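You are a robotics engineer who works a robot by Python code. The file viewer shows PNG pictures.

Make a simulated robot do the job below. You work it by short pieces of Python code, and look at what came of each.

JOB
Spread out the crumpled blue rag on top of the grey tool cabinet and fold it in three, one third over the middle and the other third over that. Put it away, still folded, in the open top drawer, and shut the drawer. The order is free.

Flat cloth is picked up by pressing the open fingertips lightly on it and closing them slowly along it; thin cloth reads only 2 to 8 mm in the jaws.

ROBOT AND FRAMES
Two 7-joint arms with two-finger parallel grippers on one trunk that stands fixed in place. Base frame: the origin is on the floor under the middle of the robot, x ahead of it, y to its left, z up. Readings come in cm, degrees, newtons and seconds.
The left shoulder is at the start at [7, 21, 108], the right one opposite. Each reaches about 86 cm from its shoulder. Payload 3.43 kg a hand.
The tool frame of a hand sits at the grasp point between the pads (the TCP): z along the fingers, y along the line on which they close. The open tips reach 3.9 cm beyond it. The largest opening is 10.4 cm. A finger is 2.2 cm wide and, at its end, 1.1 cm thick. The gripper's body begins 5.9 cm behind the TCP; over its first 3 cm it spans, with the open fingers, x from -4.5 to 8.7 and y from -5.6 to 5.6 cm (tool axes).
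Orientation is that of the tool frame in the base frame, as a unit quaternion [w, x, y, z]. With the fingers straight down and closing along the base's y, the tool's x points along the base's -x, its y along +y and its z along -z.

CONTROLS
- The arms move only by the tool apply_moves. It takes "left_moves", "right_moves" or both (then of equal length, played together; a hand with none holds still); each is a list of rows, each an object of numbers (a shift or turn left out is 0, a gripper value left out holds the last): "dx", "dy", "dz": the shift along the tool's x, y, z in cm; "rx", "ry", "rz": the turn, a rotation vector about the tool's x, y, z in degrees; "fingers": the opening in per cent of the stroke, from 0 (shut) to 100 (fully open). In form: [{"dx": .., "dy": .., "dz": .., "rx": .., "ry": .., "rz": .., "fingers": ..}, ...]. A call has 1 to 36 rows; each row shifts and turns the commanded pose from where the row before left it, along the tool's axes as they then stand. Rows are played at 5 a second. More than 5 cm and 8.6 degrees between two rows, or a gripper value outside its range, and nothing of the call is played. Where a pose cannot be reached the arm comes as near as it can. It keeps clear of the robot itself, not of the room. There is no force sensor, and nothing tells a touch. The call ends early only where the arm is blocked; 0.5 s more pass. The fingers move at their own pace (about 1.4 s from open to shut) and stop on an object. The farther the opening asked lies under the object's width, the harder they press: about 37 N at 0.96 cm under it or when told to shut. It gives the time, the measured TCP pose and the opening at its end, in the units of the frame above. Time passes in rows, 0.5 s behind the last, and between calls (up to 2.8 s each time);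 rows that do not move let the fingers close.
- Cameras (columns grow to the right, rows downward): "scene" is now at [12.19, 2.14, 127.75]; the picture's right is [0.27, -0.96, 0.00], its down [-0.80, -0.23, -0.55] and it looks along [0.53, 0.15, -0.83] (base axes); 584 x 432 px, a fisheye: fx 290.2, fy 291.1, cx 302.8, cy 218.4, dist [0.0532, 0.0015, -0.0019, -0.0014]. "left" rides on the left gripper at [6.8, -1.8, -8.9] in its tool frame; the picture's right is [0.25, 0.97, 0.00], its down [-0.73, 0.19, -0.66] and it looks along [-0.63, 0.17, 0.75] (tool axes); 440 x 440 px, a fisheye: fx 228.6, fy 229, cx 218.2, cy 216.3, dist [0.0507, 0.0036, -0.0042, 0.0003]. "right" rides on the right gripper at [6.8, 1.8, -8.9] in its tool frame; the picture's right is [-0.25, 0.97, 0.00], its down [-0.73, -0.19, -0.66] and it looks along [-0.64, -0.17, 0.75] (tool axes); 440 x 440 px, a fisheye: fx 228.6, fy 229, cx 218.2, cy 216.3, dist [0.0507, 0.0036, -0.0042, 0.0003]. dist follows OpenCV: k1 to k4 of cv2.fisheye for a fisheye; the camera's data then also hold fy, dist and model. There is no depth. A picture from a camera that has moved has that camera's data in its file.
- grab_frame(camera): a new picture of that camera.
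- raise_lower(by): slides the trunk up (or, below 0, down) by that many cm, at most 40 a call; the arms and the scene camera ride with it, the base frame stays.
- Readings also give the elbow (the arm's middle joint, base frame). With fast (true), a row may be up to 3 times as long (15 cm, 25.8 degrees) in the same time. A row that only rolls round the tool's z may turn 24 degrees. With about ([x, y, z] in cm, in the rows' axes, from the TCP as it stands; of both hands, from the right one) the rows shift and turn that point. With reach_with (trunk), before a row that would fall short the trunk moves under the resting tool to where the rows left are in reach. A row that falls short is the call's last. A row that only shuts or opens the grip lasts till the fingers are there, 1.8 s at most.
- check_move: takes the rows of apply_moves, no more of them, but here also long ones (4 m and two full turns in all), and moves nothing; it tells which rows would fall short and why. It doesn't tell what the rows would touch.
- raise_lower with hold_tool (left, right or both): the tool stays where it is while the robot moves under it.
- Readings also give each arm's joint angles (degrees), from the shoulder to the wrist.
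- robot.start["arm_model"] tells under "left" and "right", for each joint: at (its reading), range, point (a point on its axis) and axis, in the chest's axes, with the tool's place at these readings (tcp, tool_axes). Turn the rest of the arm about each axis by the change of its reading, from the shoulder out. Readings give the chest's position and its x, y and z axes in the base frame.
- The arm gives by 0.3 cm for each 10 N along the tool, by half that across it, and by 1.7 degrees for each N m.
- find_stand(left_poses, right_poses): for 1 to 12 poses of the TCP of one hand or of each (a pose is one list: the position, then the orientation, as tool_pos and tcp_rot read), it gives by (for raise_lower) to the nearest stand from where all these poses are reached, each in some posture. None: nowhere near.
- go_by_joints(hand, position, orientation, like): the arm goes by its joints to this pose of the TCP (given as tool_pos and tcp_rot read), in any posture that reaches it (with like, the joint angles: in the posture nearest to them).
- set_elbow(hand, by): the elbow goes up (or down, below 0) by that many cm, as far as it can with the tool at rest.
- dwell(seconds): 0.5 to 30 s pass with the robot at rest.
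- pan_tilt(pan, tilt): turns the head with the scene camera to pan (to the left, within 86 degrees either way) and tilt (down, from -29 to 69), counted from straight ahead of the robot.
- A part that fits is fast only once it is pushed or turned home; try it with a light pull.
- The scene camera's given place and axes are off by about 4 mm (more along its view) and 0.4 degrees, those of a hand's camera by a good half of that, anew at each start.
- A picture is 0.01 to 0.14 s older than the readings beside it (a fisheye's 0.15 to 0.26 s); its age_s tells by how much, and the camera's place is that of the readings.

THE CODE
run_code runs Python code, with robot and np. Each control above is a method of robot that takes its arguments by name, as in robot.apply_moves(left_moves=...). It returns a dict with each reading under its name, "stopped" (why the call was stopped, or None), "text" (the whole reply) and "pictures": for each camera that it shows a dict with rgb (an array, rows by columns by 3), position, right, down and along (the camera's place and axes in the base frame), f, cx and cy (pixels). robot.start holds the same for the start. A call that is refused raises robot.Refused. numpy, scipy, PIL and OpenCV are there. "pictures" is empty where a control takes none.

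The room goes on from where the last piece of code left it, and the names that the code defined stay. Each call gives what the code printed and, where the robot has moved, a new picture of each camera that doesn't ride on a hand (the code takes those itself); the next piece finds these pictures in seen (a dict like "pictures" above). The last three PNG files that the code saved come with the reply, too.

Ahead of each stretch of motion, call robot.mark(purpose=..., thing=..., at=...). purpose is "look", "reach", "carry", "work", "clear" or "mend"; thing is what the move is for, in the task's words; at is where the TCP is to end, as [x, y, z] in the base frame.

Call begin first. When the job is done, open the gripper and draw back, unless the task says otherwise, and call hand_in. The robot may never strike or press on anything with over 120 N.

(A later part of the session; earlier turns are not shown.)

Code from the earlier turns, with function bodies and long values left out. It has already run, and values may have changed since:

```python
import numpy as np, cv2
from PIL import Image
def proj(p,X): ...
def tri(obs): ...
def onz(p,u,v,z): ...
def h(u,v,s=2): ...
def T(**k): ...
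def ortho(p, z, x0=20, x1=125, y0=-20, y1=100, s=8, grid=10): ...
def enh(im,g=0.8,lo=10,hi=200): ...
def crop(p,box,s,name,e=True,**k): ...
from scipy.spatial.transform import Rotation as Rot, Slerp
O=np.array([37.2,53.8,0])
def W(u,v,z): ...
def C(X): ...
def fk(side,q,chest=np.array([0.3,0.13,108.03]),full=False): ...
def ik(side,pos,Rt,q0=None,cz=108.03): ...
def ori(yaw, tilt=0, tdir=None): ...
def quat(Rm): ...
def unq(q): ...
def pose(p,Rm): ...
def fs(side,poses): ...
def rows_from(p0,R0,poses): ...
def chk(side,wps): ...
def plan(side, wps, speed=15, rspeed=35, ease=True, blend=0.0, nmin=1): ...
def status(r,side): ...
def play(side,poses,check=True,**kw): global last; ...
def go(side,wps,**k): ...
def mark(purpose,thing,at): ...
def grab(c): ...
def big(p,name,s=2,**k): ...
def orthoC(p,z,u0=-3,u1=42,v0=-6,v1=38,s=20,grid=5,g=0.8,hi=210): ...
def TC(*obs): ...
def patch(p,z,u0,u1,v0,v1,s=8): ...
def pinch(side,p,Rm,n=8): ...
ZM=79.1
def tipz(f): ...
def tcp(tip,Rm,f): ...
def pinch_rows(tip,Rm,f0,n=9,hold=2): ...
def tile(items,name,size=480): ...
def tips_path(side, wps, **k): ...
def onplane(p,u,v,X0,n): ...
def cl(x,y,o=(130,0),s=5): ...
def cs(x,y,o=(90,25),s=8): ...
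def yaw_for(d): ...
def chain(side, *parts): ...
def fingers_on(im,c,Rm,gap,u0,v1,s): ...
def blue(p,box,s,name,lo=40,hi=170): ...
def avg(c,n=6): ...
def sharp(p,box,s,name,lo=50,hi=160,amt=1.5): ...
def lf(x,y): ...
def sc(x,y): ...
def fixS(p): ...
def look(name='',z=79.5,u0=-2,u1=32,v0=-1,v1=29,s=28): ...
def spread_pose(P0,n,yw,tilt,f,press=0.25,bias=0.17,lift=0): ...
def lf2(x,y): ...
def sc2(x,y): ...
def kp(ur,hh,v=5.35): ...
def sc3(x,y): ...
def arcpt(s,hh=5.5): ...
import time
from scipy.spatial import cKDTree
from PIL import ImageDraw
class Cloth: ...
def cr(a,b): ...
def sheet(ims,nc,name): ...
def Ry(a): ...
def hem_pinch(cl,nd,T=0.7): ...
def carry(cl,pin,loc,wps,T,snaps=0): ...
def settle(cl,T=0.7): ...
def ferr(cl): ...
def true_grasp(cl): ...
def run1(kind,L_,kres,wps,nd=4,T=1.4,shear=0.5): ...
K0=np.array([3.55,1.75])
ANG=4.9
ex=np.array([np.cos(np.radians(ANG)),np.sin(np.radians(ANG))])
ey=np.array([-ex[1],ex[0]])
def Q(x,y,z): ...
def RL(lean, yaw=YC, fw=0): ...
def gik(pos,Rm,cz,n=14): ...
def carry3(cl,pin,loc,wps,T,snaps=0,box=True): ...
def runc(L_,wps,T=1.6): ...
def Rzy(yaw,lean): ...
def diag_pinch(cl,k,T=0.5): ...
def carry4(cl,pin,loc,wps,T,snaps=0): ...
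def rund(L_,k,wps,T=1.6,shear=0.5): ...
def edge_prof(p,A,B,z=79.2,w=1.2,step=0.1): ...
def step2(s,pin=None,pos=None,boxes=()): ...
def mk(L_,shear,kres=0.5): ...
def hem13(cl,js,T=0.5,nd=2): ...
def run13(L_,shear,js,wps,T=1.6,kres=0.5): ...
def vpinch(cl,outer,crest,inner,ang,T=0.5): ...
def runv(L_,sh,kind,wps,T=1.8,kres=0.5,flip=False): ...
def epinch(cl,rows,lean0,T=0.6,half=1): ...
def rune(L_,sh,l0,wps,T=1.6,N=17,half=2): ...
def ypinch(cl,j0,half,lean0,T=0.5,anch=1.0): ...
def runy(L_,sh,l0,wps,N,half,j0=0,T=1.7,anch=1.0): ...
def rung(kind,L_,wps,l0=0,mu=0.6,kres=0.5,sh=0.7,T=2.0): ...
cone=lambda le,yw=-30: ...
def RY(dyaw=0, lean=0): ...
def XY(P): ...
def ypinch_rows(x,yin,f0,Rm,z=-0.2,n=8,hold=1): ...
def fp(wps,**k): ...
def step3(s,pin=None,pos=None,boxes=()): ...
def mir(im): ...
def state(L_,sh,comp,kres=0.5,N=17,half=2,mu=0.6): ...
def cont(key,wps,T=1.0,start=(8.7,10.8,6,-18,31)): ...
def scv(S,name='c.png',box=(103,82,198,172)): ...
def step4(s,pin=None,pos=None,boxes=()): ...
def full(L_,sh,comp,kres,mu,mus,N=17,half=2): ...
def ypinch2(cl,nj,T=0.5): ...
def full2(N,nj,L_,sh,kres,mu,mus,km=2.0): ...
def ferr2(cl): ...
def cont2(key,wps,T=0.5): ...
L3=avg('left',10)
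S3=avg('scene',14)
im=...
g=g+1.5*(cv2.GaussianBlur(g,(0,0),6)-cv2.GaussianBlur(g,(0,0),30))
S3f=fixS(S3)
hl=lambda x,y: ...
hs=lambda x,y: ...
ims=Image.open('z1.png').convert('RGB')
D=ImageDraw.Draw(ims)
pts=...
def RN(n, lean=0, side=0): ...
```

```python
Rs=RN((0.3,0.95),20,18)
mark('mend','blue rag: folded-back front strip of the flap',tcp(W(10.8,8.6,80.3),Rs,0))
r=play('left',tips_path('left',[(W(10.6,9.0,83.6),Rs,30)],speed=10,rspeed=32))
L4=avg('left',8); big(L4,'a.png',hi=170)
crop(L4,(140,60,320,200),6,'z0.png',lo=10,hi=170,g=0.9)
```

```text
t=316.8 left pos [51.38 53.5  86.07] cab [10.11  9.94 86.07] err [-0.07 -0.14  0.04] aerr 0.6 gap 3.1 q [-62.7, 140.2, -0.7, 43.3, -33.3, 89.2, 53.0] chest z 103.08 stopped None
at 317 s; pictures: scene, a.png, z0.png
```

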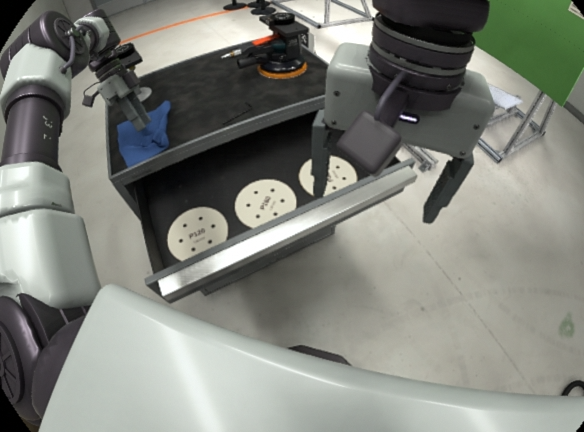

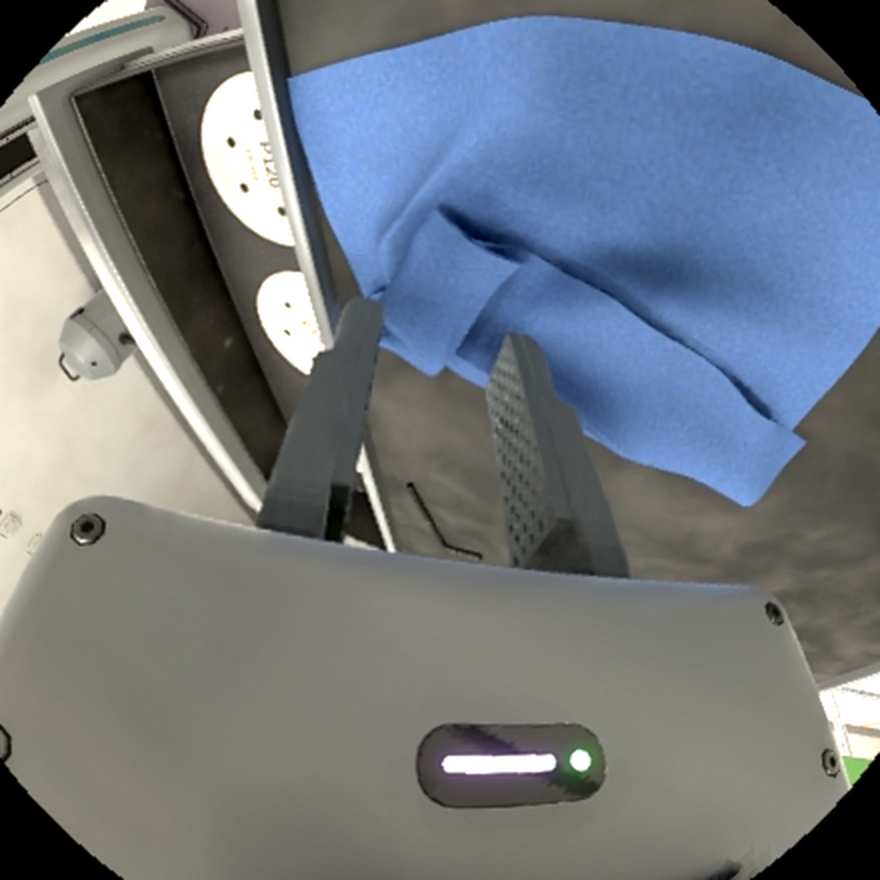

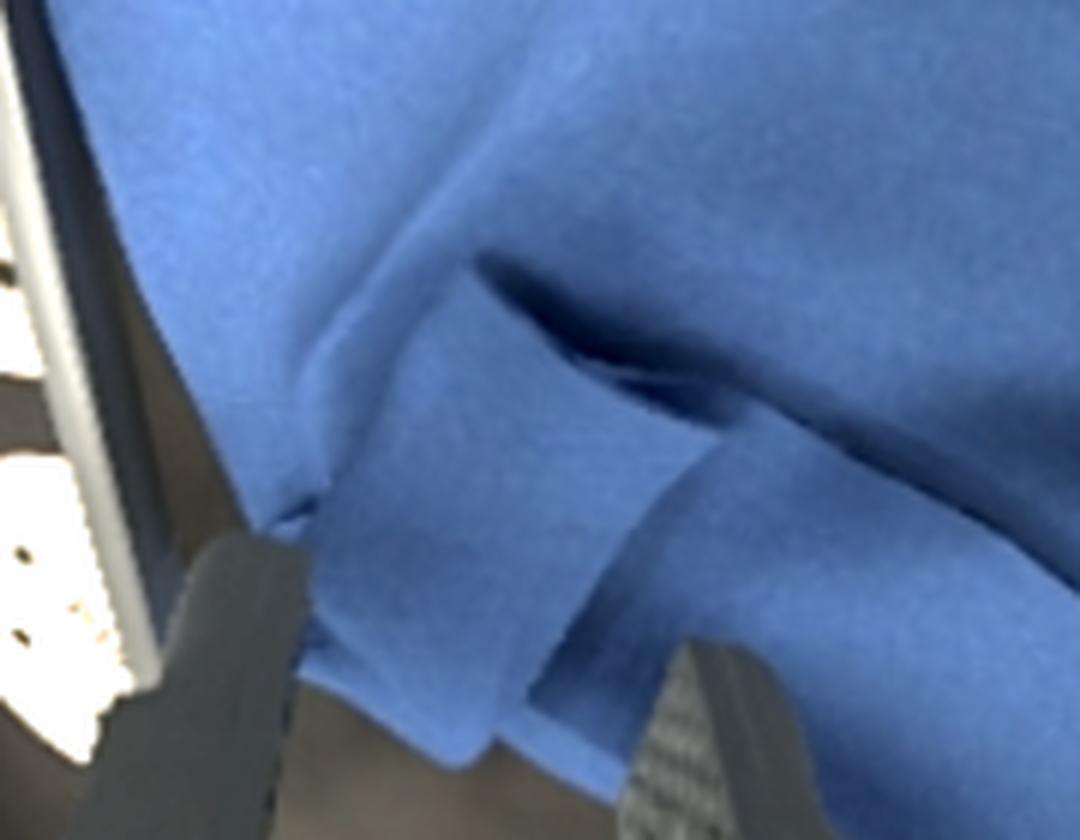

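```python
h4=lambda x,y:(140+(x+.5)/6-.5,60+(y+.5)/6-.5)
print('K3',TC((L3,*hl(800,450)),(L4,*h4(724,435))))
print('crestEnd',TC((L3,*hl(680,160)),(L4,*h4(473,262))))
def curve3(pa,A,pb,B):
    B=np.array(B,float); Bd=np.vstack([np.linspace(B[i],B[i+1],25) for i in range(len(B)-1)]); out=[]
    for a in A:
        zs=np.arange(79,84.5,0.03); q=proj(pb,np.array([onz(pa,*a,z) for z in zs])); d=np.linalg.norm(q[:,None]-Bd[None],axis=2).min(1); k=d.argmin()
        ok=zs[d<d[k]+0.7]; out.append((C(onz(pa,*a,zs[k])).round(2).tolist(),round(d[k],1),(ok.min().round(1),ok.max().round(1))))
    return out
for o in curve3(L3,[hl(690,487),hl(620,515),hl(560,550),hl(500,595),hl(440,635),hl(370,662)],L4,[h4(*p) for p in [(724,435),(665,490),(630,535),(590,595),(550,660),(527,700),(495,738),(462,768)]]): print('side',o)
for o in curve3(L3,[hl(790,410),hl(830,455),hl(900,560),hl(980,700)],L4,[h4(*p) for p in [(580,362),(650,375),(720,385),(760,405),(860,460),(1000,535),(1078,592)]]): print('flapedge',o)
im=np.array(Image.open('z0.png')).astype(np.float32); im=im+1.5*(cv2.GaussianBlur(im,(0,0),2)-cv2.GaussianBlur(im,(0,0),14)); Image.fromarray(np.clip(im,0,255).astype(np.uint8)).save('z1.png')
```

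```text
K3 (array([ 9.35, 10.15, 80.27]), [0.02, 0.02])
crestEnd (array([ 7.86,  7.27, 80.18]), [0.04, 0.04])
side ([10.31, 9.48, 80.59], np.float64(0.1), (np.float64(80.3), np.float64(80.8)))
side ([11.02, 9.13, 80.56], np.float64(0.0), (np.float64(80.4), np.float64(80.7)))
side ([11.64, 8.85, 80.86], np.float64(0.0), (np.float64(80.7), np.float64(81.0)))
side ([12.22, 8.58, 81.46], np.float64(0.1), (np.float64(81.3), np.float64(81.6)))
side ([12.78, 8.31, 81.91], np.float64(0.1), (np.float64(81.6), np.float64(82.2)))
side ([13.31, 7.88, 82.3], np.float64(0.1), (np.float64(81.8), np.float64(82.5)))
flapedge ([9.23, 9.92, 79.51], np.float64(0.1), (np.float64(79.4), np.float64(79.6)))
flapedge ([9.28, 10.53, 79.69], np.float64(0.3), (np.float64(79.6), np.float64(79.8)))
flapedge ([9.63, 11.86, 79.87], np.float64(0.2), (np.float64(79.8), np.float64(80.0)))
flapedge ([10.25, 13.68, 79.84], np.float64(0.2), (np.float64(79.7), np.float64(79.9)))
at 317 s; pictures: z1.png
```

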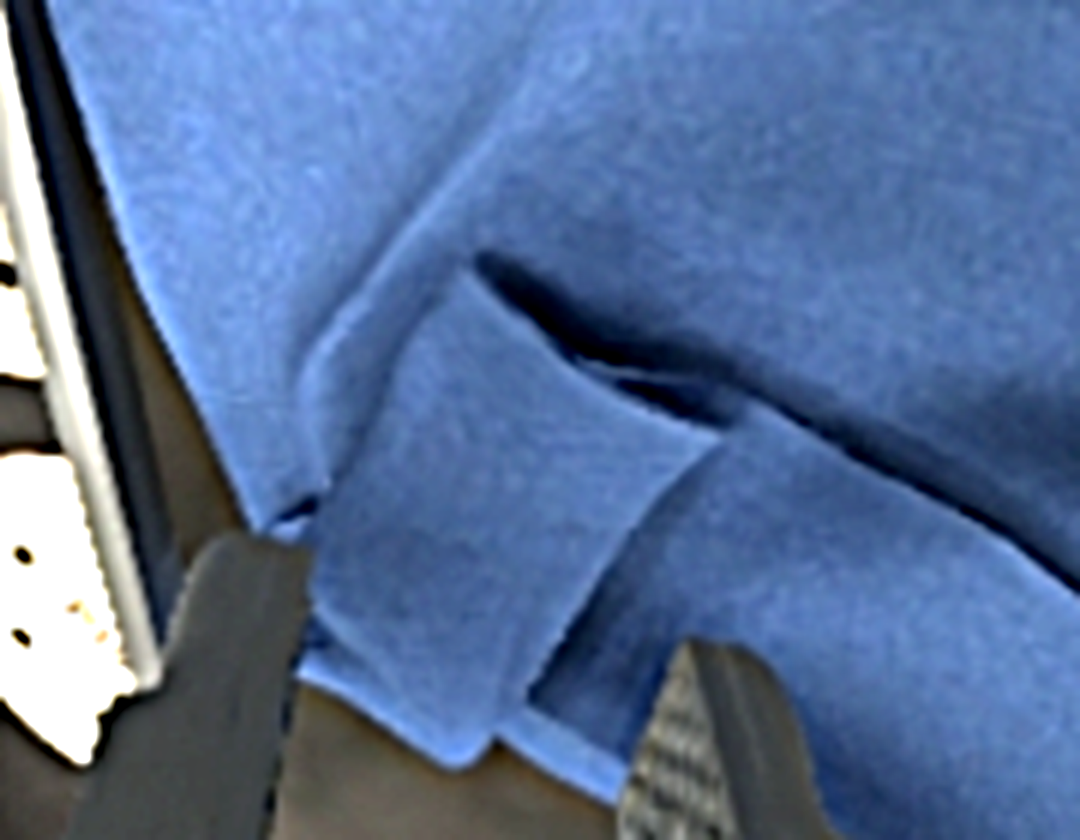

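```python
n_=np.array([0.42,0.91]); n_/=np.linalg.norm(n_); Rs=RN(n_,14,6); E0=np.array([10.15,9.62])
yb=Rs[:,1]*np.sign(Rs[:,1]@(W(*n_,0)-W(0,0,0)))
def bp(d,z,f): return (W(*(E0+n_*d),z)-yb*10.39*f/200,Rs,f)
w=[bp(0.75,81.6,20),bp(0.7,79.6,19)]
ps=chain('left',lambda:tips_path('left',w,speed=5,rspeed=25))
for k in range(1,6):
    s_=k/5; t_,R_,f=bp(0.7-1.35*min(1,s_*1.3),79.6,19*(1-s_)); ps.append((tcp(t_,R_,f),R_,f))
ps.append(ps[-1]); print(len(ps))
r=play('left',ps)
L5=avg('left',5); big(L5,'a.png',hi=170); crop(L5,(150,80,310,220),6,'z0.png',lo=10,hi=170,g=0.9)
```

```text
14
t=320.1 left pos [50.99 53.26 82.07] cab [10.01  9.5  82.07] err [ 0.01 -0.16  0.34] aerr 0.5 gap 0.34 q [-59.2, 144.4, -5.1, 57.9, -28.7, 70.1, 52.1] chest z 102.97 stopped None
at 320 s; pictures: scene, a.png, z0.png
```

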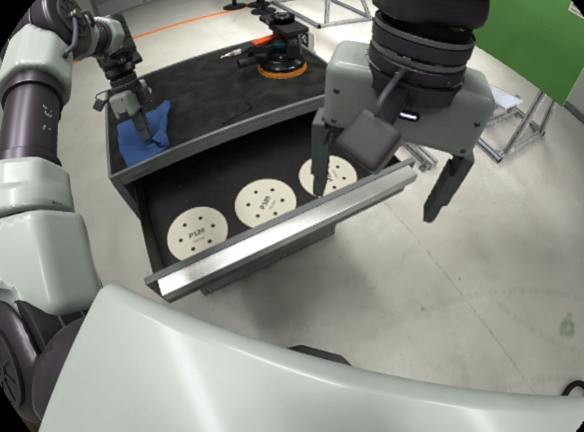

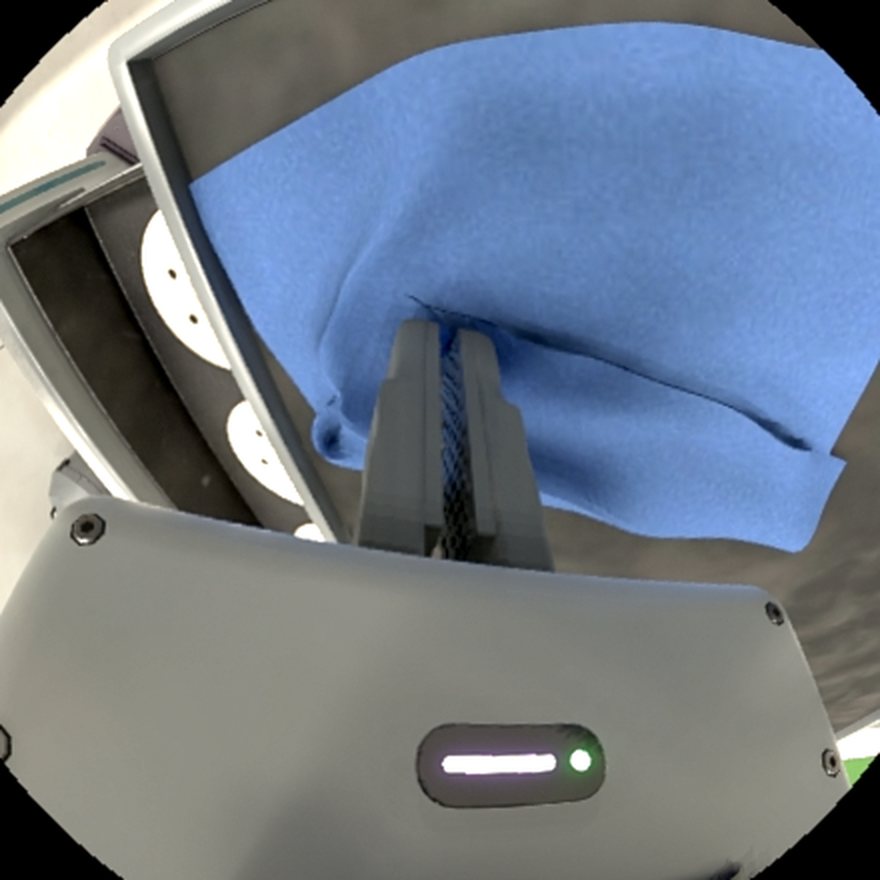

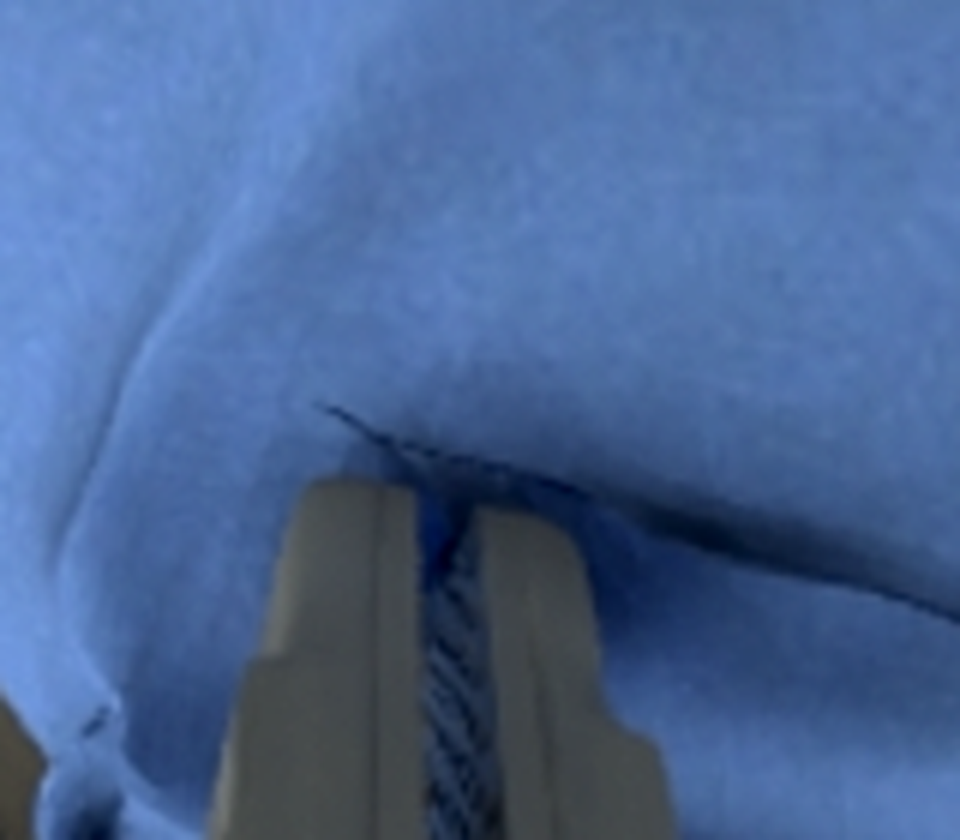

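```python
mark('mend','blue rag: turn the front strip back and square the flap',tcp(W(10.5,3.2,81.5),RN((0,1),0,10),0))
r=play('left',tips_path('left',[(W(9.9,8.3,81.6),RN(n_,10,8),0),(W(10.2,6.8,83.3),RN((0.25,0.97),0,10),0)],speed=5,rspeed=20,blend=0.6))
L,S=look(); S=avg('scene',8); scv(S,'b.png')
```

```text
t=322.2 left pos [49.09 51.35 85.48] cab [10.05  6.8  85.48] err [ 0.09 -0.23  0.01] aerr 0.2 gap 0.13 q [-35.8, 134.3, -1.4, 83.9, -34.8, 43.8, 61.9] chest z 103.06 stopped None
at 322 s; pictures: scene, a.png, c.png, b.png
```

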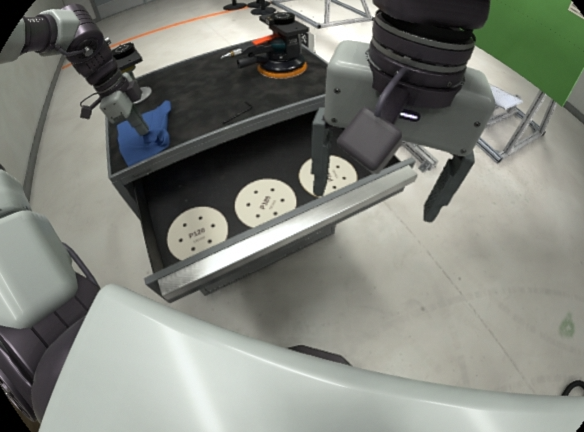

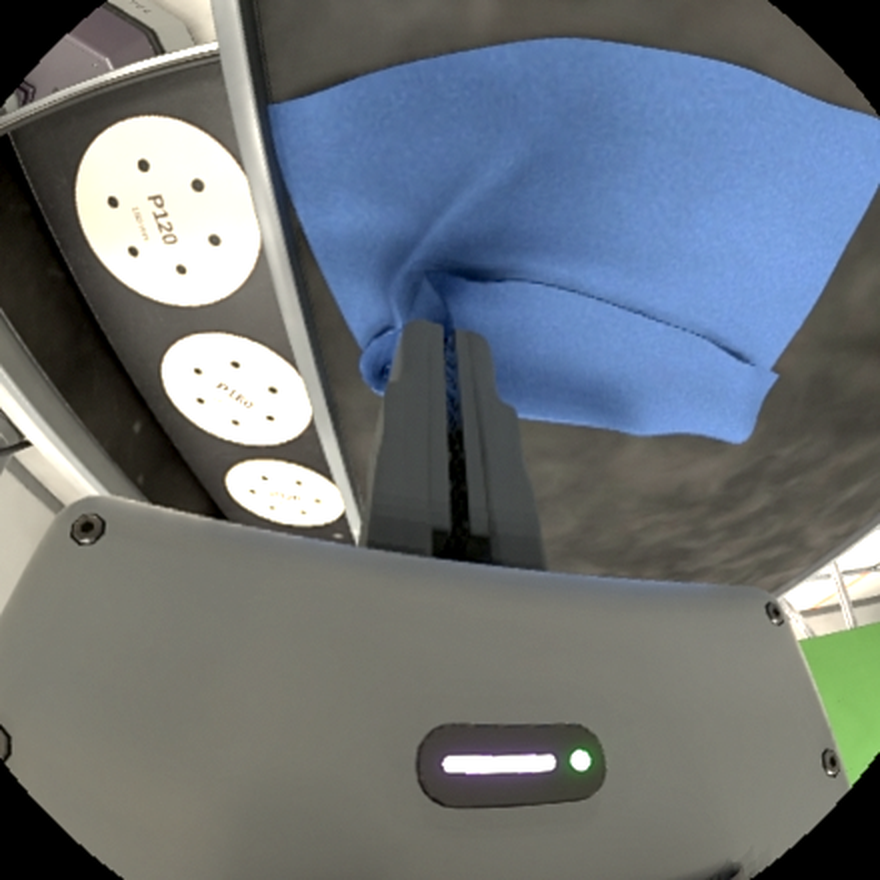

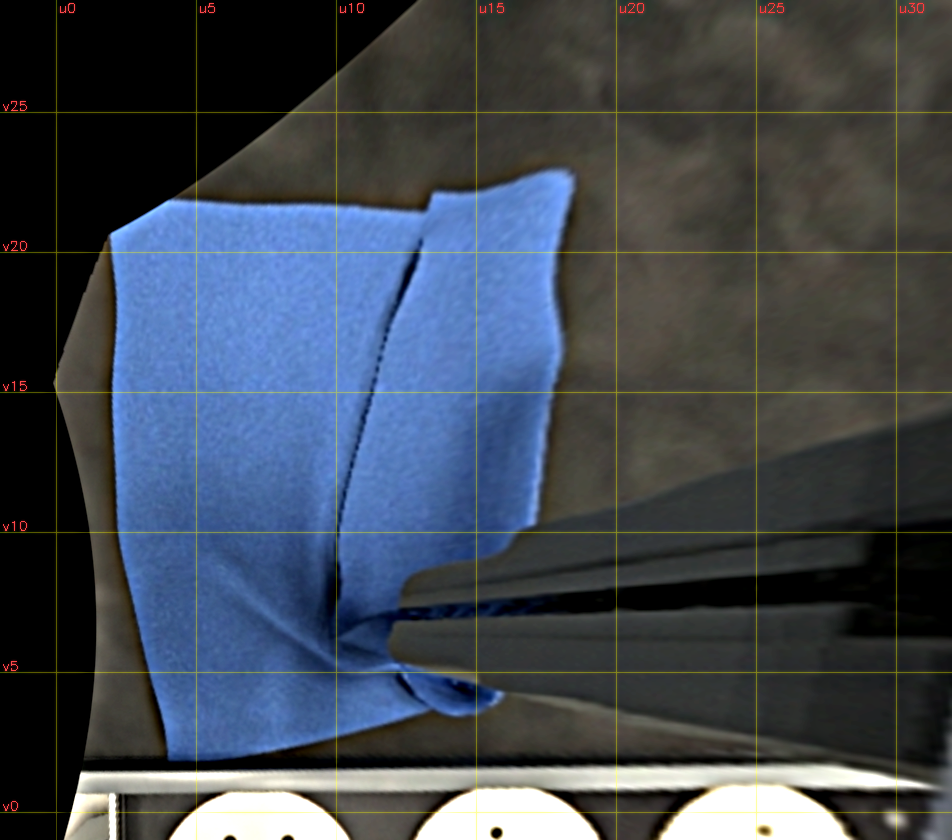

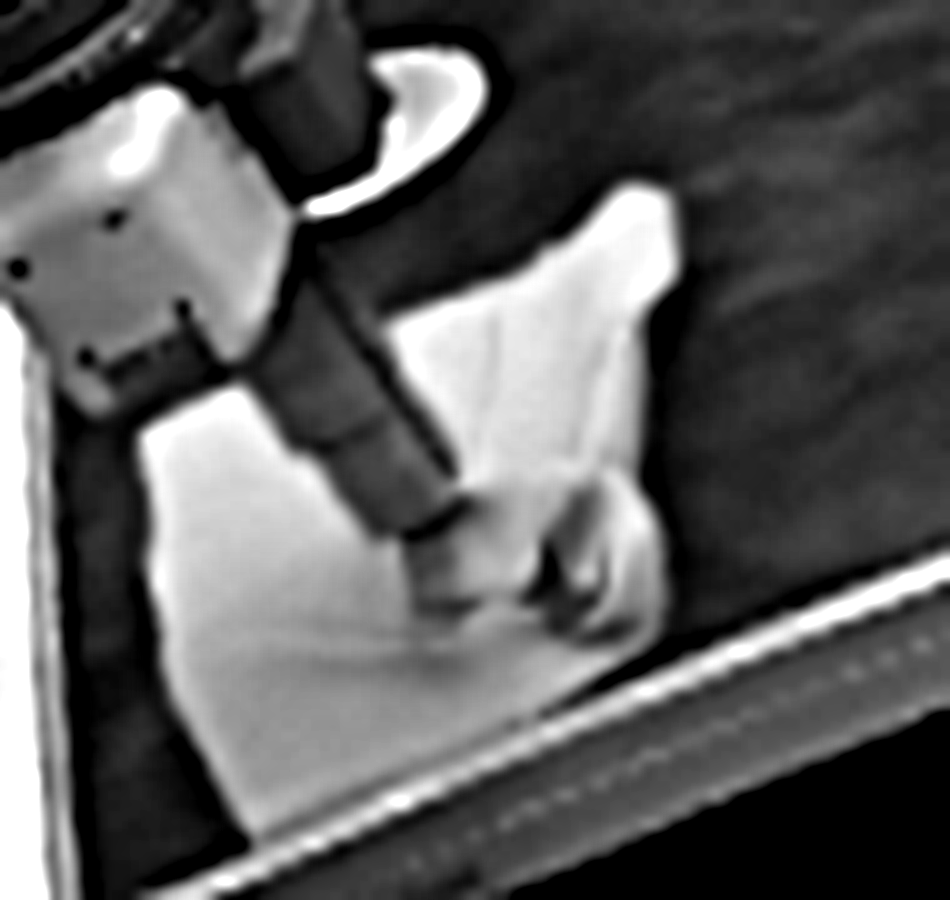

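```python
r=play('left',tips_path('left',[(W(11.3,4.8,ZM+6.6),RN((0.45,0.9),0,8),0),(W(14,3.8,ZM+9),RN((0.7,0.7),0,5),0)],speed=6,rspeed=25,blend=1.0))
L,S=look(); S=avg('scene',8); scv(S,'b.png')
```

```text
t=324.4 left pos [49.75 46.64 90.26] cab [13.89  3.99 90.26] err [ 0.05  0.02 -0.04] aerr 0.2 gap 0.13 q [-35.0, 139.9, 8.5, 85.6, -50.0, 45.6, 31.8] chest z 103.16 stopped None
at 324 s; pictures: scene, a.png, c.png, b.png
```

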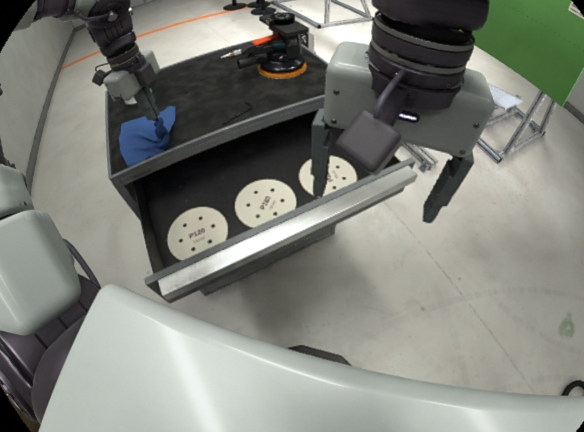

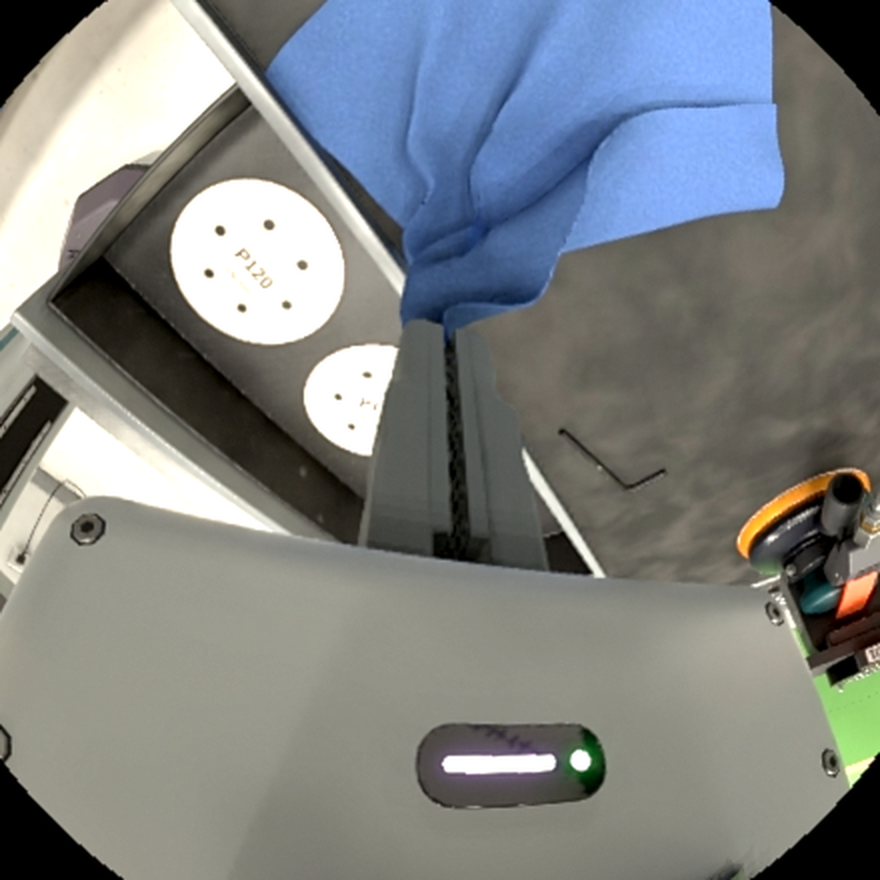

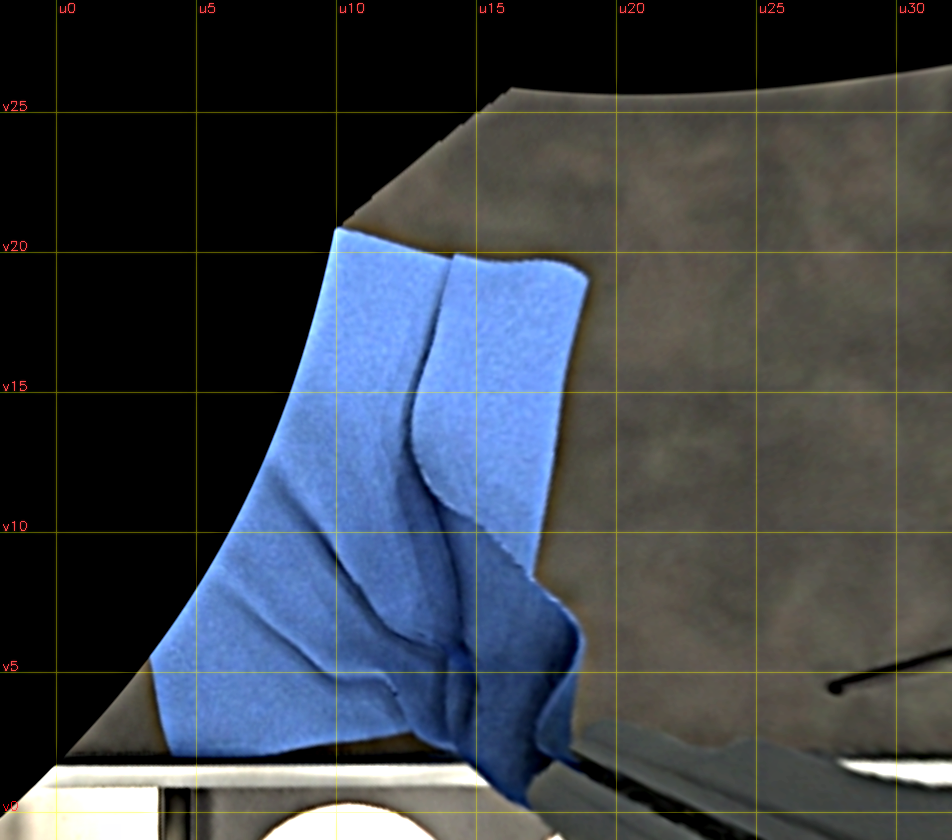

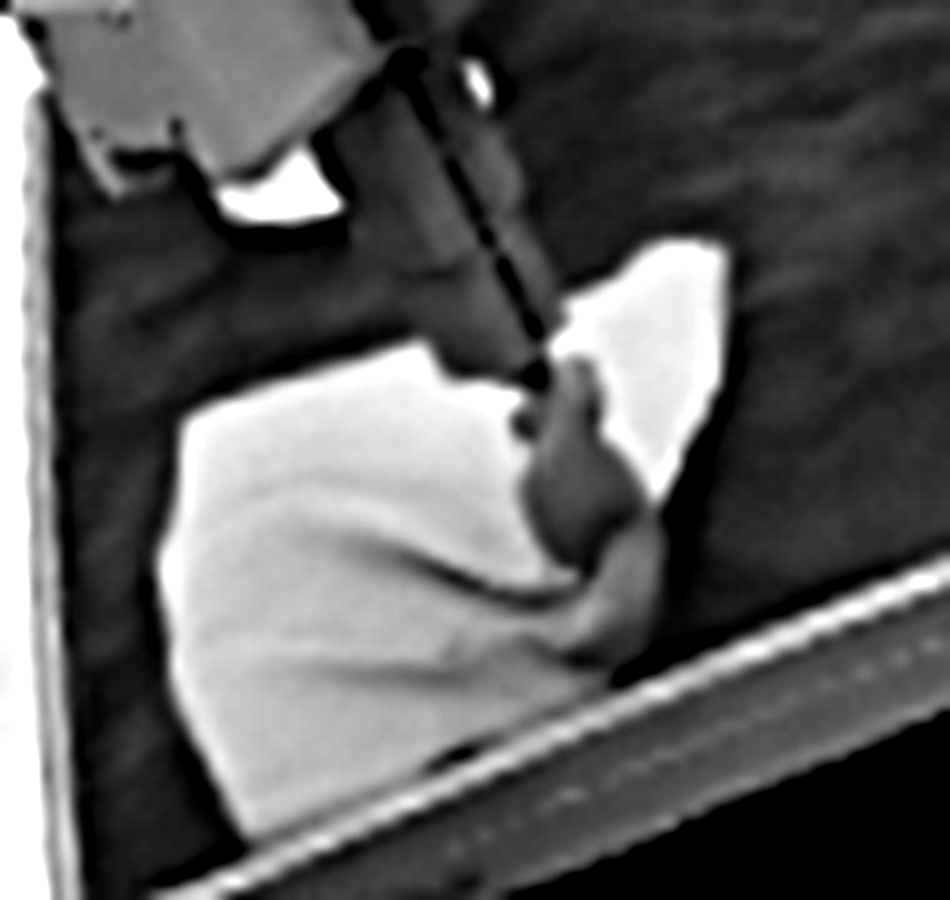

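```python
r=play('left',tips_path('left',[(W(19,3.9,ZM+6.5),RN((0.85,0.5),-10,0),0),(W(22.3,4.2,ZM+3.5),RN((0.8,0.6),-12,0),0)],speed=7,rspeed=25,blend=1.0))
L,S=look(); S=avg('scene',8); scv(S,'b.png')
```

```text
t=326.6 left pos [55.23 40.78 84.77] cab [21.91  3.82 84.77] err [-0.09 -0.05  0.01] aerr 0.5 gap 0.13 q [-43.0, 137.5, 20.0, 94.4, -42.2, 22.8, 37.1] chest z 103.17 stopped None
at 327 s; pictures: scene, a.png, c.png, b.png
```

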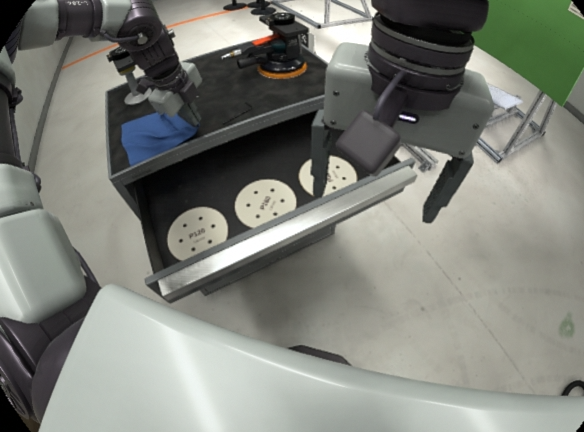

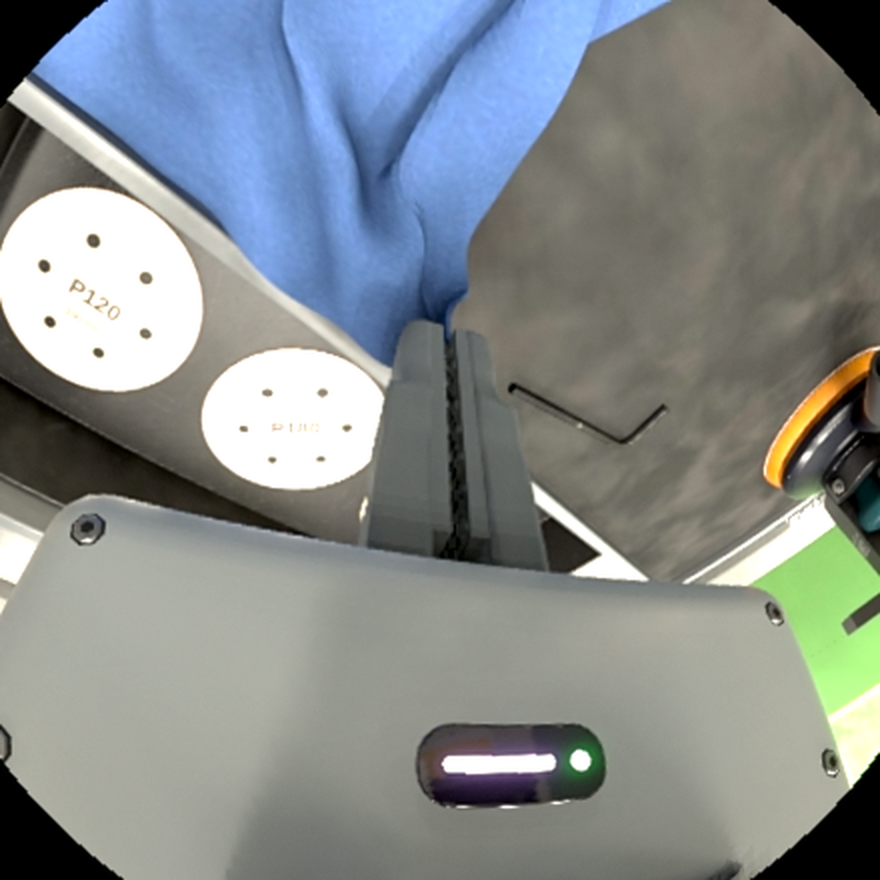

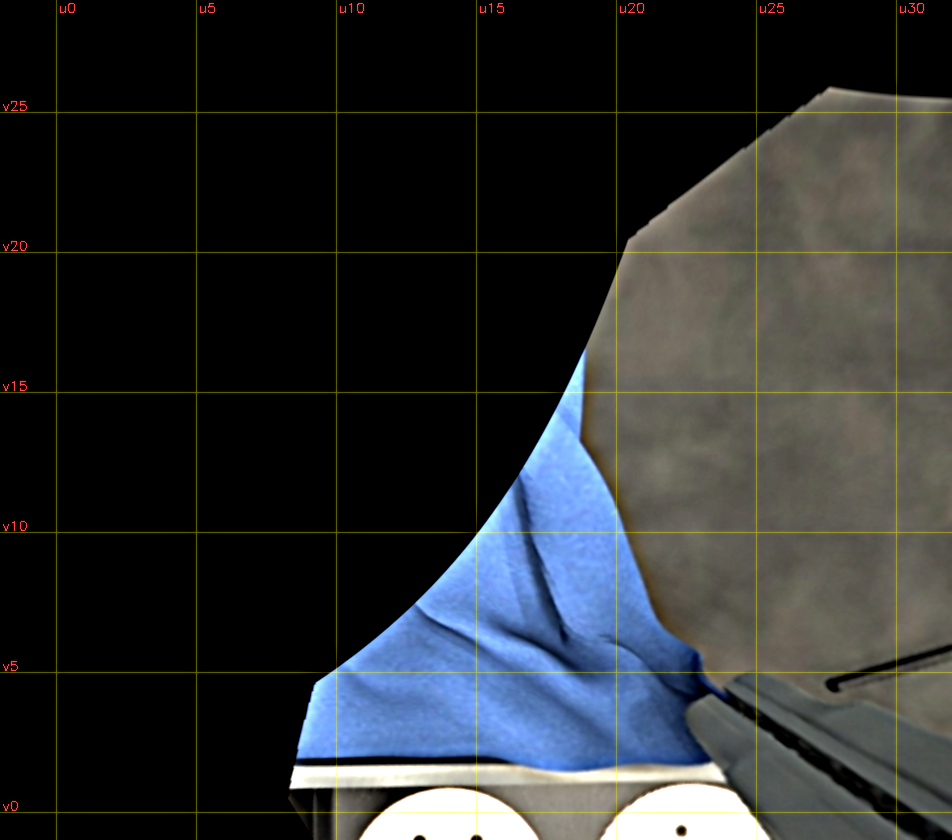

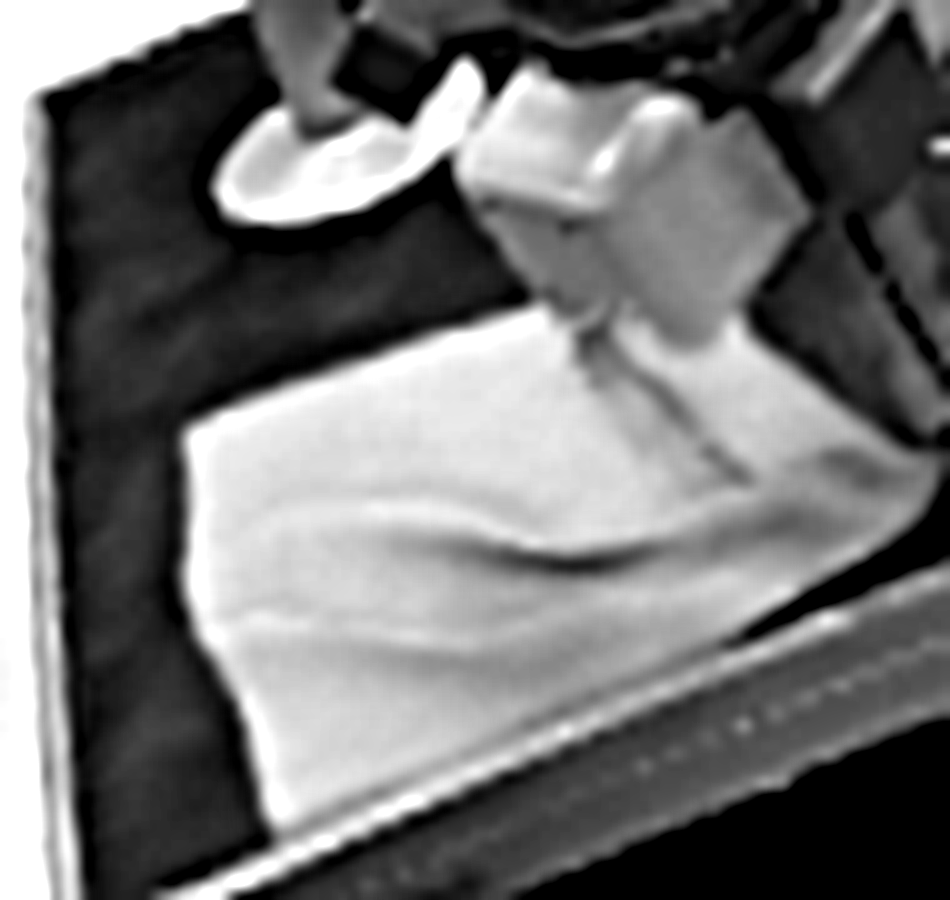

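```python
L6=avg('left',6); S6=avg('scene',10)
RC=np.array([W(1,0,0)-W(0,0,0),W(0,1,0)-W(0,0,0),[0,0,1.]])   # base -> cabinet axes
f32=np.float32
def c3(a,b): return np.stack([a[1]*b[2]-a[2]*b[1],a[2]*b[0]-a[0]*b[2],a[0]*b[1]-a[1]*b[0]])
def d3(a,b): return a[0]*b[0]+a[1]*b[1]+a[2]*b[2]
class Bat:
    # a batch of my own toy cloths, cabinet coordinates, z above the mat
    def __init__(s,P,N=13,org=K0,ang=ANG,dt=3.5e-4):
        c=Cloth(N=N,S=21.1); s.c=c; s.N=N; s.h=c.h; s.B=B=len(P); s.P=P; s.dt=dt; g=lambda k:np.array([p[k] for p in P],f32)
        a=np.radians(ang); Rm=np.array([[np.cos(a),-np.sin(a)],[np.sin(a),np.cos(a)]]); x=np.c_[c.m@Rm.T+org,np.zeros(N*N)]
        s.x=np.repeat(x.T[:,:,None],B,2).astype(np.float64); s.v=np.zeros(s.x.shape,f32)
        s.k=(np.where(c.l0[:,None]>1.2*c.h,g('sh')[None],1.)*1.2e6).astype(f32); s.l0=c.l0[:,None].astype(f32)
        le=np.linalg.norm(c.m[c.H[:,0]]-c.m[c.H[:,1]],axis=1)[:,None]
        s.kh=(g('L')**3*981/c.h**2*le**2/c.h**2).astype(f32); s.thf=(g('kf')*c.h**2/le).astype(f32); s.thy=np.radians(g('ty'))[None]*np.ones_like(s.kh)
        s.th=np.zeros_like(s.kh); s.mf=s.th.copy(); s.tp=s.th.copy(); s.mu=g('mu'); s.mus=g('mus'); s.it=0
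        s.DT=c.DT.astype(f32); s.SH=c.SH.astype(f32); s.rim=True
    def broad(s):
        c=s.c; x=s.x.transpose(1,2,0).copy(); x[:,:,2]+=np.arange(s.B)*100; cen=x[c.T].mean(1)
        M=cKDTree(x.reshape(-1,3)).sparse_distance_matrix(cKDTree(cen.reshape(-1,3)),s.h*0.9,output_type='ndarray')
        vi,ti,b=M['i']//s.B,M['j']//s.B,M['i']%s.B; ok=np.linalg.norm(c.m[vi]-c.mc[ti],axis=1)>1.0*s.h; vi,ti,b=vi[ok],ti[ok],b[ok]
        X=s.x.reshape(3,-1); t=c.T[ti].T*s.B+b; v=vi*s.B+b; p0=X[:,t[0]]; e1=X[:,t[1]]-p0; e2=X[:,t[2]]-p0; w=X[:,v]-p0; n=c3(e1,e2); q=d3(n,n)+1e-6
        b1=d3(c3(w,e2),n)/q; b2=d3(c3(e1,w),n)/q; dd=d3(w,n)/np.sqrt(q); k=(b1>-.3)&(b2>-.3)&(b1+b2<1.3)&(abs(dd)<0.8)
        s.pv,s.pt,s.sg,s.pm=v[k],t[:,k],np.where(dd[k]>=0,1,-1).astype(f32),s.mus[b[k]]
    def step(s,pin=None,pos=None,boxes=()):
        c=s.c; dt=s.dt; v=s.v
        if s.it%20==0: s.broad()
        s.it+=1; x=s.x.astype(f32); n_=x.shape[1]
        d=x[:,c.E[:,1]]-x[:,c.E[:,0]]; l=np.sqrt(d3(d,d)); rate=(l-s.lp)/dt if hasattr(s,'lp') else 0; s.lp=l
        f=d*((s.k*(l-s.l0)+50*rate)/l); F=np.stack([-(s.DT@f[i]) for i in range(3)])
        a=x[:,c.H[:,0]]; e=x[:,c.H[:,1]]-a; ca=x[:,c.H[:,2]]-a; da=x[:,c.H[:,3]]-a
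        n1=c3(e,ca); n2=c3(da,e); l2=d3(e,e); le=np.sqrt(l2); qm=f32(.25*s.h**4); q1=np.maximum(d3(n1,n1),qm); q2=np.maximum(d3(n2,n2),qm)
        th=np.arctan2(d3(n1,da)*le,d3(n1,n2)); dth=th-s.th; dth-=f32(2*np.pi)*np.rint(dth/f32(2*np.pi)); s.th=s.th+dth
        s.tp=np.clip(s.tp,s.th-s.thy,s.th+s.thy); s.mf=np.clip(s.mf+3*dth,-s.thf,s.thf)
        Mo=-(s.kh*(s.th-s.tp+s.mf)+(s.kh*0.004+8)*np.clip(dth/dt,-200,200)+3e4*(s.th-np.clip(s.th,-3.0,3.0)))*le
        g1=n1*(Mo/q1); g2=n2*(Mo/q2); gb=-g1*(d3(ca,e)/l2)-g2*(d3(da,e)/l2); G=np.concatenate([-g1-g2-gb,gb,g1,g2],1)
        F+=np.stack([s.SH@G[i] for i in range(3)]); F[2]-=981
        if len(s.pv):
            X=x.reshape(3,-1); Vv=v.reshape(3,-1); t=s.pt; p0=X[:,t[0]]; e1=X[:,t[1]]-p0; e2=X[:,t[2]]-p0; w=X[:,s.pv]-p0; n=c3(e1,e2); q=d3(n,n)+1e-6; wn=c3(n,w)
            b1=-d3(wn,e2)/-q; b2=-d3(wn,e1)/q; n=n*(s.sg/np.sqrt(q)); dd=d3(w,n); k=np.nonzero((dd<.2)&(b1>-.04)&(b2>-.04)&(b1+b2<1.04))[0]
            if len(k):
                bb=np.stack([1-b1[k]-b2[k],b1[k],b2[k]]); n=n[:,k]; fn=1.5e5*(.2-dd[k]); tk=t[:,k]; vr=Vv[:,s.pv[k]]-(Vv[:,tk]*bb).sum(1); vn=d3(vr,n); vt=vr-vn*n
                ff=n*np.maximum(fn-60*vn,0)-vt*np.minimum(s.pm[k]*fn/(np.sqrt(d3(vt,vt))+1e-6),400); idx=np.r_[s.pv[k],tk.ravel()]
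                for i in range(3): F[i]+=np.bincount(idx,np.r_[ff[i],(-ff[i]*bb).ravel()],n_*s.B).reshape(n_,s.B)
        for cen,Rm,half in boxes:
            dx=x-cen[:,None,:]; ql=np.einsum('inb,bij->jnb',dx,Rm); pen=np.asarray(half,f32)[:,None,None]-abs(ql); ii,bb=np.nonzero(pen.min(0)>0)
            if len(ii):
                j=pen[:,ii,bb].argmin(0); F[:,ii,bb]+=(Rm[bb,:,j]*(np.sign(ql[j,ii,bb])*2e5*pen[j,ii,bb])[:,None]).T
        if s.rim:
            for ax,lo_,hi_ in ((1,0.8,1.7),(0,-0.9,0.0)):
                pen=np.stack([hi_-x[ax],x[ax]-lo_,1.4-x[2]]); m=pen.min(0)>0
                if m.any():
                    j=pen.argmin(0); fo=3e5*pen.min(0)*m; F[ax]+=fo*((j==0)*1.-(j==1)); F[2]+=fo*(j==2)
        v=(v+dt*F)*f32(1-2.5*dt); jn=np.maximum(-x[2]/dt-v[2],0)*((x[1]>0.8)&(x[0]>-0.9)); v[2]+=jn
        v[:2]*=np.maximum(1-s.mu*jn/(np.sqrt(v[0]**2+v[1]**2)+1e-9),0)
        if pin is not None: v[:,pin]=(pos-s.x[:,pin])/dt
        s.v=v; s.x+=dt*v
    def draw(s,b,size=220,el=90):
        s.c.x=s.x[:,:,b].T-[2,1,0]; return s.c.draw(size=size,el=el,az=0 if el==90 else 15,span=29)
    def settle(s,T):
        for k in range(int(T/s.dt)): s.step()
    def hold(s,pin,o,Rm):
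        s.pin=np.array(pin); o=np.broadcast_to(o,(s.B,3)); Rm=np.broadcast_to(Rm,(s.B,3,3)); s.o,s.R=o.copy(),Rm.copy(); s.loc=np.einsum('inb,bij->jnb',s.x[:,s.pin]-o.T[:,None,:],Rm)
    def move(s,wps,speed=16):
        # wps: list of (pos (3,) or (B,3), R (3,3) or (B,3,3)); fingertip centre
        for o1,R1 in wps:
            o1=np.broadcast_to(np.array(o1,float),(s.B,3)); R1=np.broadcast_to(R1,(s.B,3,3)); rv=Rot.from_matrix(s.R.transpose(0,2,1)@R1).as_rotvec()
            n=int(max(np.linalg.norm(o1-s.o,axis=1).max()/speed,np.linalg.norm(rv,axis=1).max()/3.5,0.05)/s.dt); dR=Rot.from_rotvec(rv/n).as_matrix(); do=(o1-s.o)/n
            for k in range(n):
                s.o=s.o+do; s.R=s.R@dR; pos=np.einsum('bij,jnb->inb',s.R,s.loc)+s.o.T[:,None,:]
                s.step(s.pin,pos,[((s.o-3.05*s.R[:,:,2]).T.astype(f32),s.R.astype(f32),(1.1,1.2,3))] if k%1==0 else ())
def QC(x,y,z): return np.r_[K0+ex*x+ey*y,z]
def lm(s):
    N=s.N; return {k:s.x[:,i].T.copy() for k,i in dict(K4=0,K1=N-1,K3=(N-1)*N,K2=N*N-1,back=(N//2)*N+N-1,left=N//2,mid=(N-1)*N+N//2).items()}
def replay1(s,snap):
    N=s.N; pin=(N-1)*N+np.arange(5); h_=s.h; n=int(0.45/s.dt); fin=np.radians([71,90,-90,-62])
    for i in range(8): s.x[2,(N-1-i)*N+2]+=0.2*(1-i/8)
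    for k in range(n):
        a=fin*(0.08+0.92*(k+1)/n); y=4*h_; z=0; P=[QC(21.1,y,0)]
        for j in range(3,-1,-1): y-=h_*np.cos(a[j]); z-=h_*np.sin(a[j]); P.append(QC(21.1,y,max(z,0)))
        s.step(pin,np.array(P[::-1]).T[:,:,None])
    snap('P'); s.hold(pin[1:4],QC(21.2,6.05,0),RC@RY(0,-4))
    mv=lambda w:[(QC(x,y,z),RC@RY(a,le)) for x,y,z,a,le in w]
    s.move(mv([(20.4,7.3,3.7,0,-15),(17.2,10,6.8,5,-27),(12.5,11.5,6,18,-35)])); snap('1')
    s.move(mv([(8.7,10.3,3.5,30,-33),(8.2,6.5,2.7,20,-36)])); snap('2'); s.settle(0.4); snap('3')
rng=np.random.default_rng(1)
def rp(): return dict(L=rng.uniform(0.9,1.6),sh=10**rng.uniform(-1.5,0),kf=rng.uniform(0.1,0.6),ty=rng.uniform(80,150),mu=rng.uniform(0.25,0.9),mus=rng.uniform(0.3,1.0))
t0=time.time(); bt=Bat([rp() for _ in range(12)]); SN={}; IM={}
def snap(k): SN[k]=lm(bt); IM[k]=[bt.draw(b,150) for b in range(bt.B)]
replay1(bt,snap); print(time.time()-t0)
sheet([IM[k][b] for b in range(12) for k in 'P123'],12,'s0.png')
for p in bt.P: print({k:round(v,2) for k,v in p.items()})
```

```text
11.994139194488525
{'L': 1.26, 'sh': 0.84, 'kf': 0.17, 'ty': 146.41, 'mu': 0.45, 'mus': 0.6}
{'L': 1.48, 'sh': 0.13, 'kf': 0.37, 'ty': 81.93, 'mu': 0.74, 'mus': 0.68}
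{'L': 1.13, 'sh': 0.48, 'kf': 0.25, 'ty': 111.74, 'mu': 0.34, 'mus': 0.58}
{'L': 1.04, 'sh': 0.08, 'kf': 0.48, 'ty': 99.63, 'mu': 0.57, 'mus': 0.99}
{'L': 1.57, 'sh': 0.39, 'kf': 0.37, 'ty': 99.38, 'mu': 0.35, 'mus': 0.98}
{'L': 1.26, 'sh': 0.05, 'kf': 0.41, 'ty': 134.37, 'mu': 0.65, 'mus': 0.94}
{'L': 0.93, 'sh': 0.2, 'kf': 0.33, 'ty': 84.36, 'mu': 0.67, 'mus': 0.9}
{'L': 1.32, 'sh': 0.08, 'kf': 0.52, 'ty': 115.66, 'mu': 0.58, 'mus': 0.83}
{'L': 1.0, 'sh': 0.54, 'kf': 0.44, 'ty': 135.1, 'mu': 0.37, 'mus': 0.86}
{'L': 1.03, 'sh': 0.04, 'kf': 0.53, 'ty': 140.29, 'mu': 0.82, 'mus': 0.63}
{'L': 1.09, 'sh': 0.03, 'kf': 0.42, 'ty': 130.39, 'mu': 0.79, 'mus': 0.5}
{'L': 1.05, 'sh': 0.29, 'kf': 0.5, 'ty': 147.46, 'mu': 0.35, 'mus': 0.64}
at 327 s; pictures: s0.png
```

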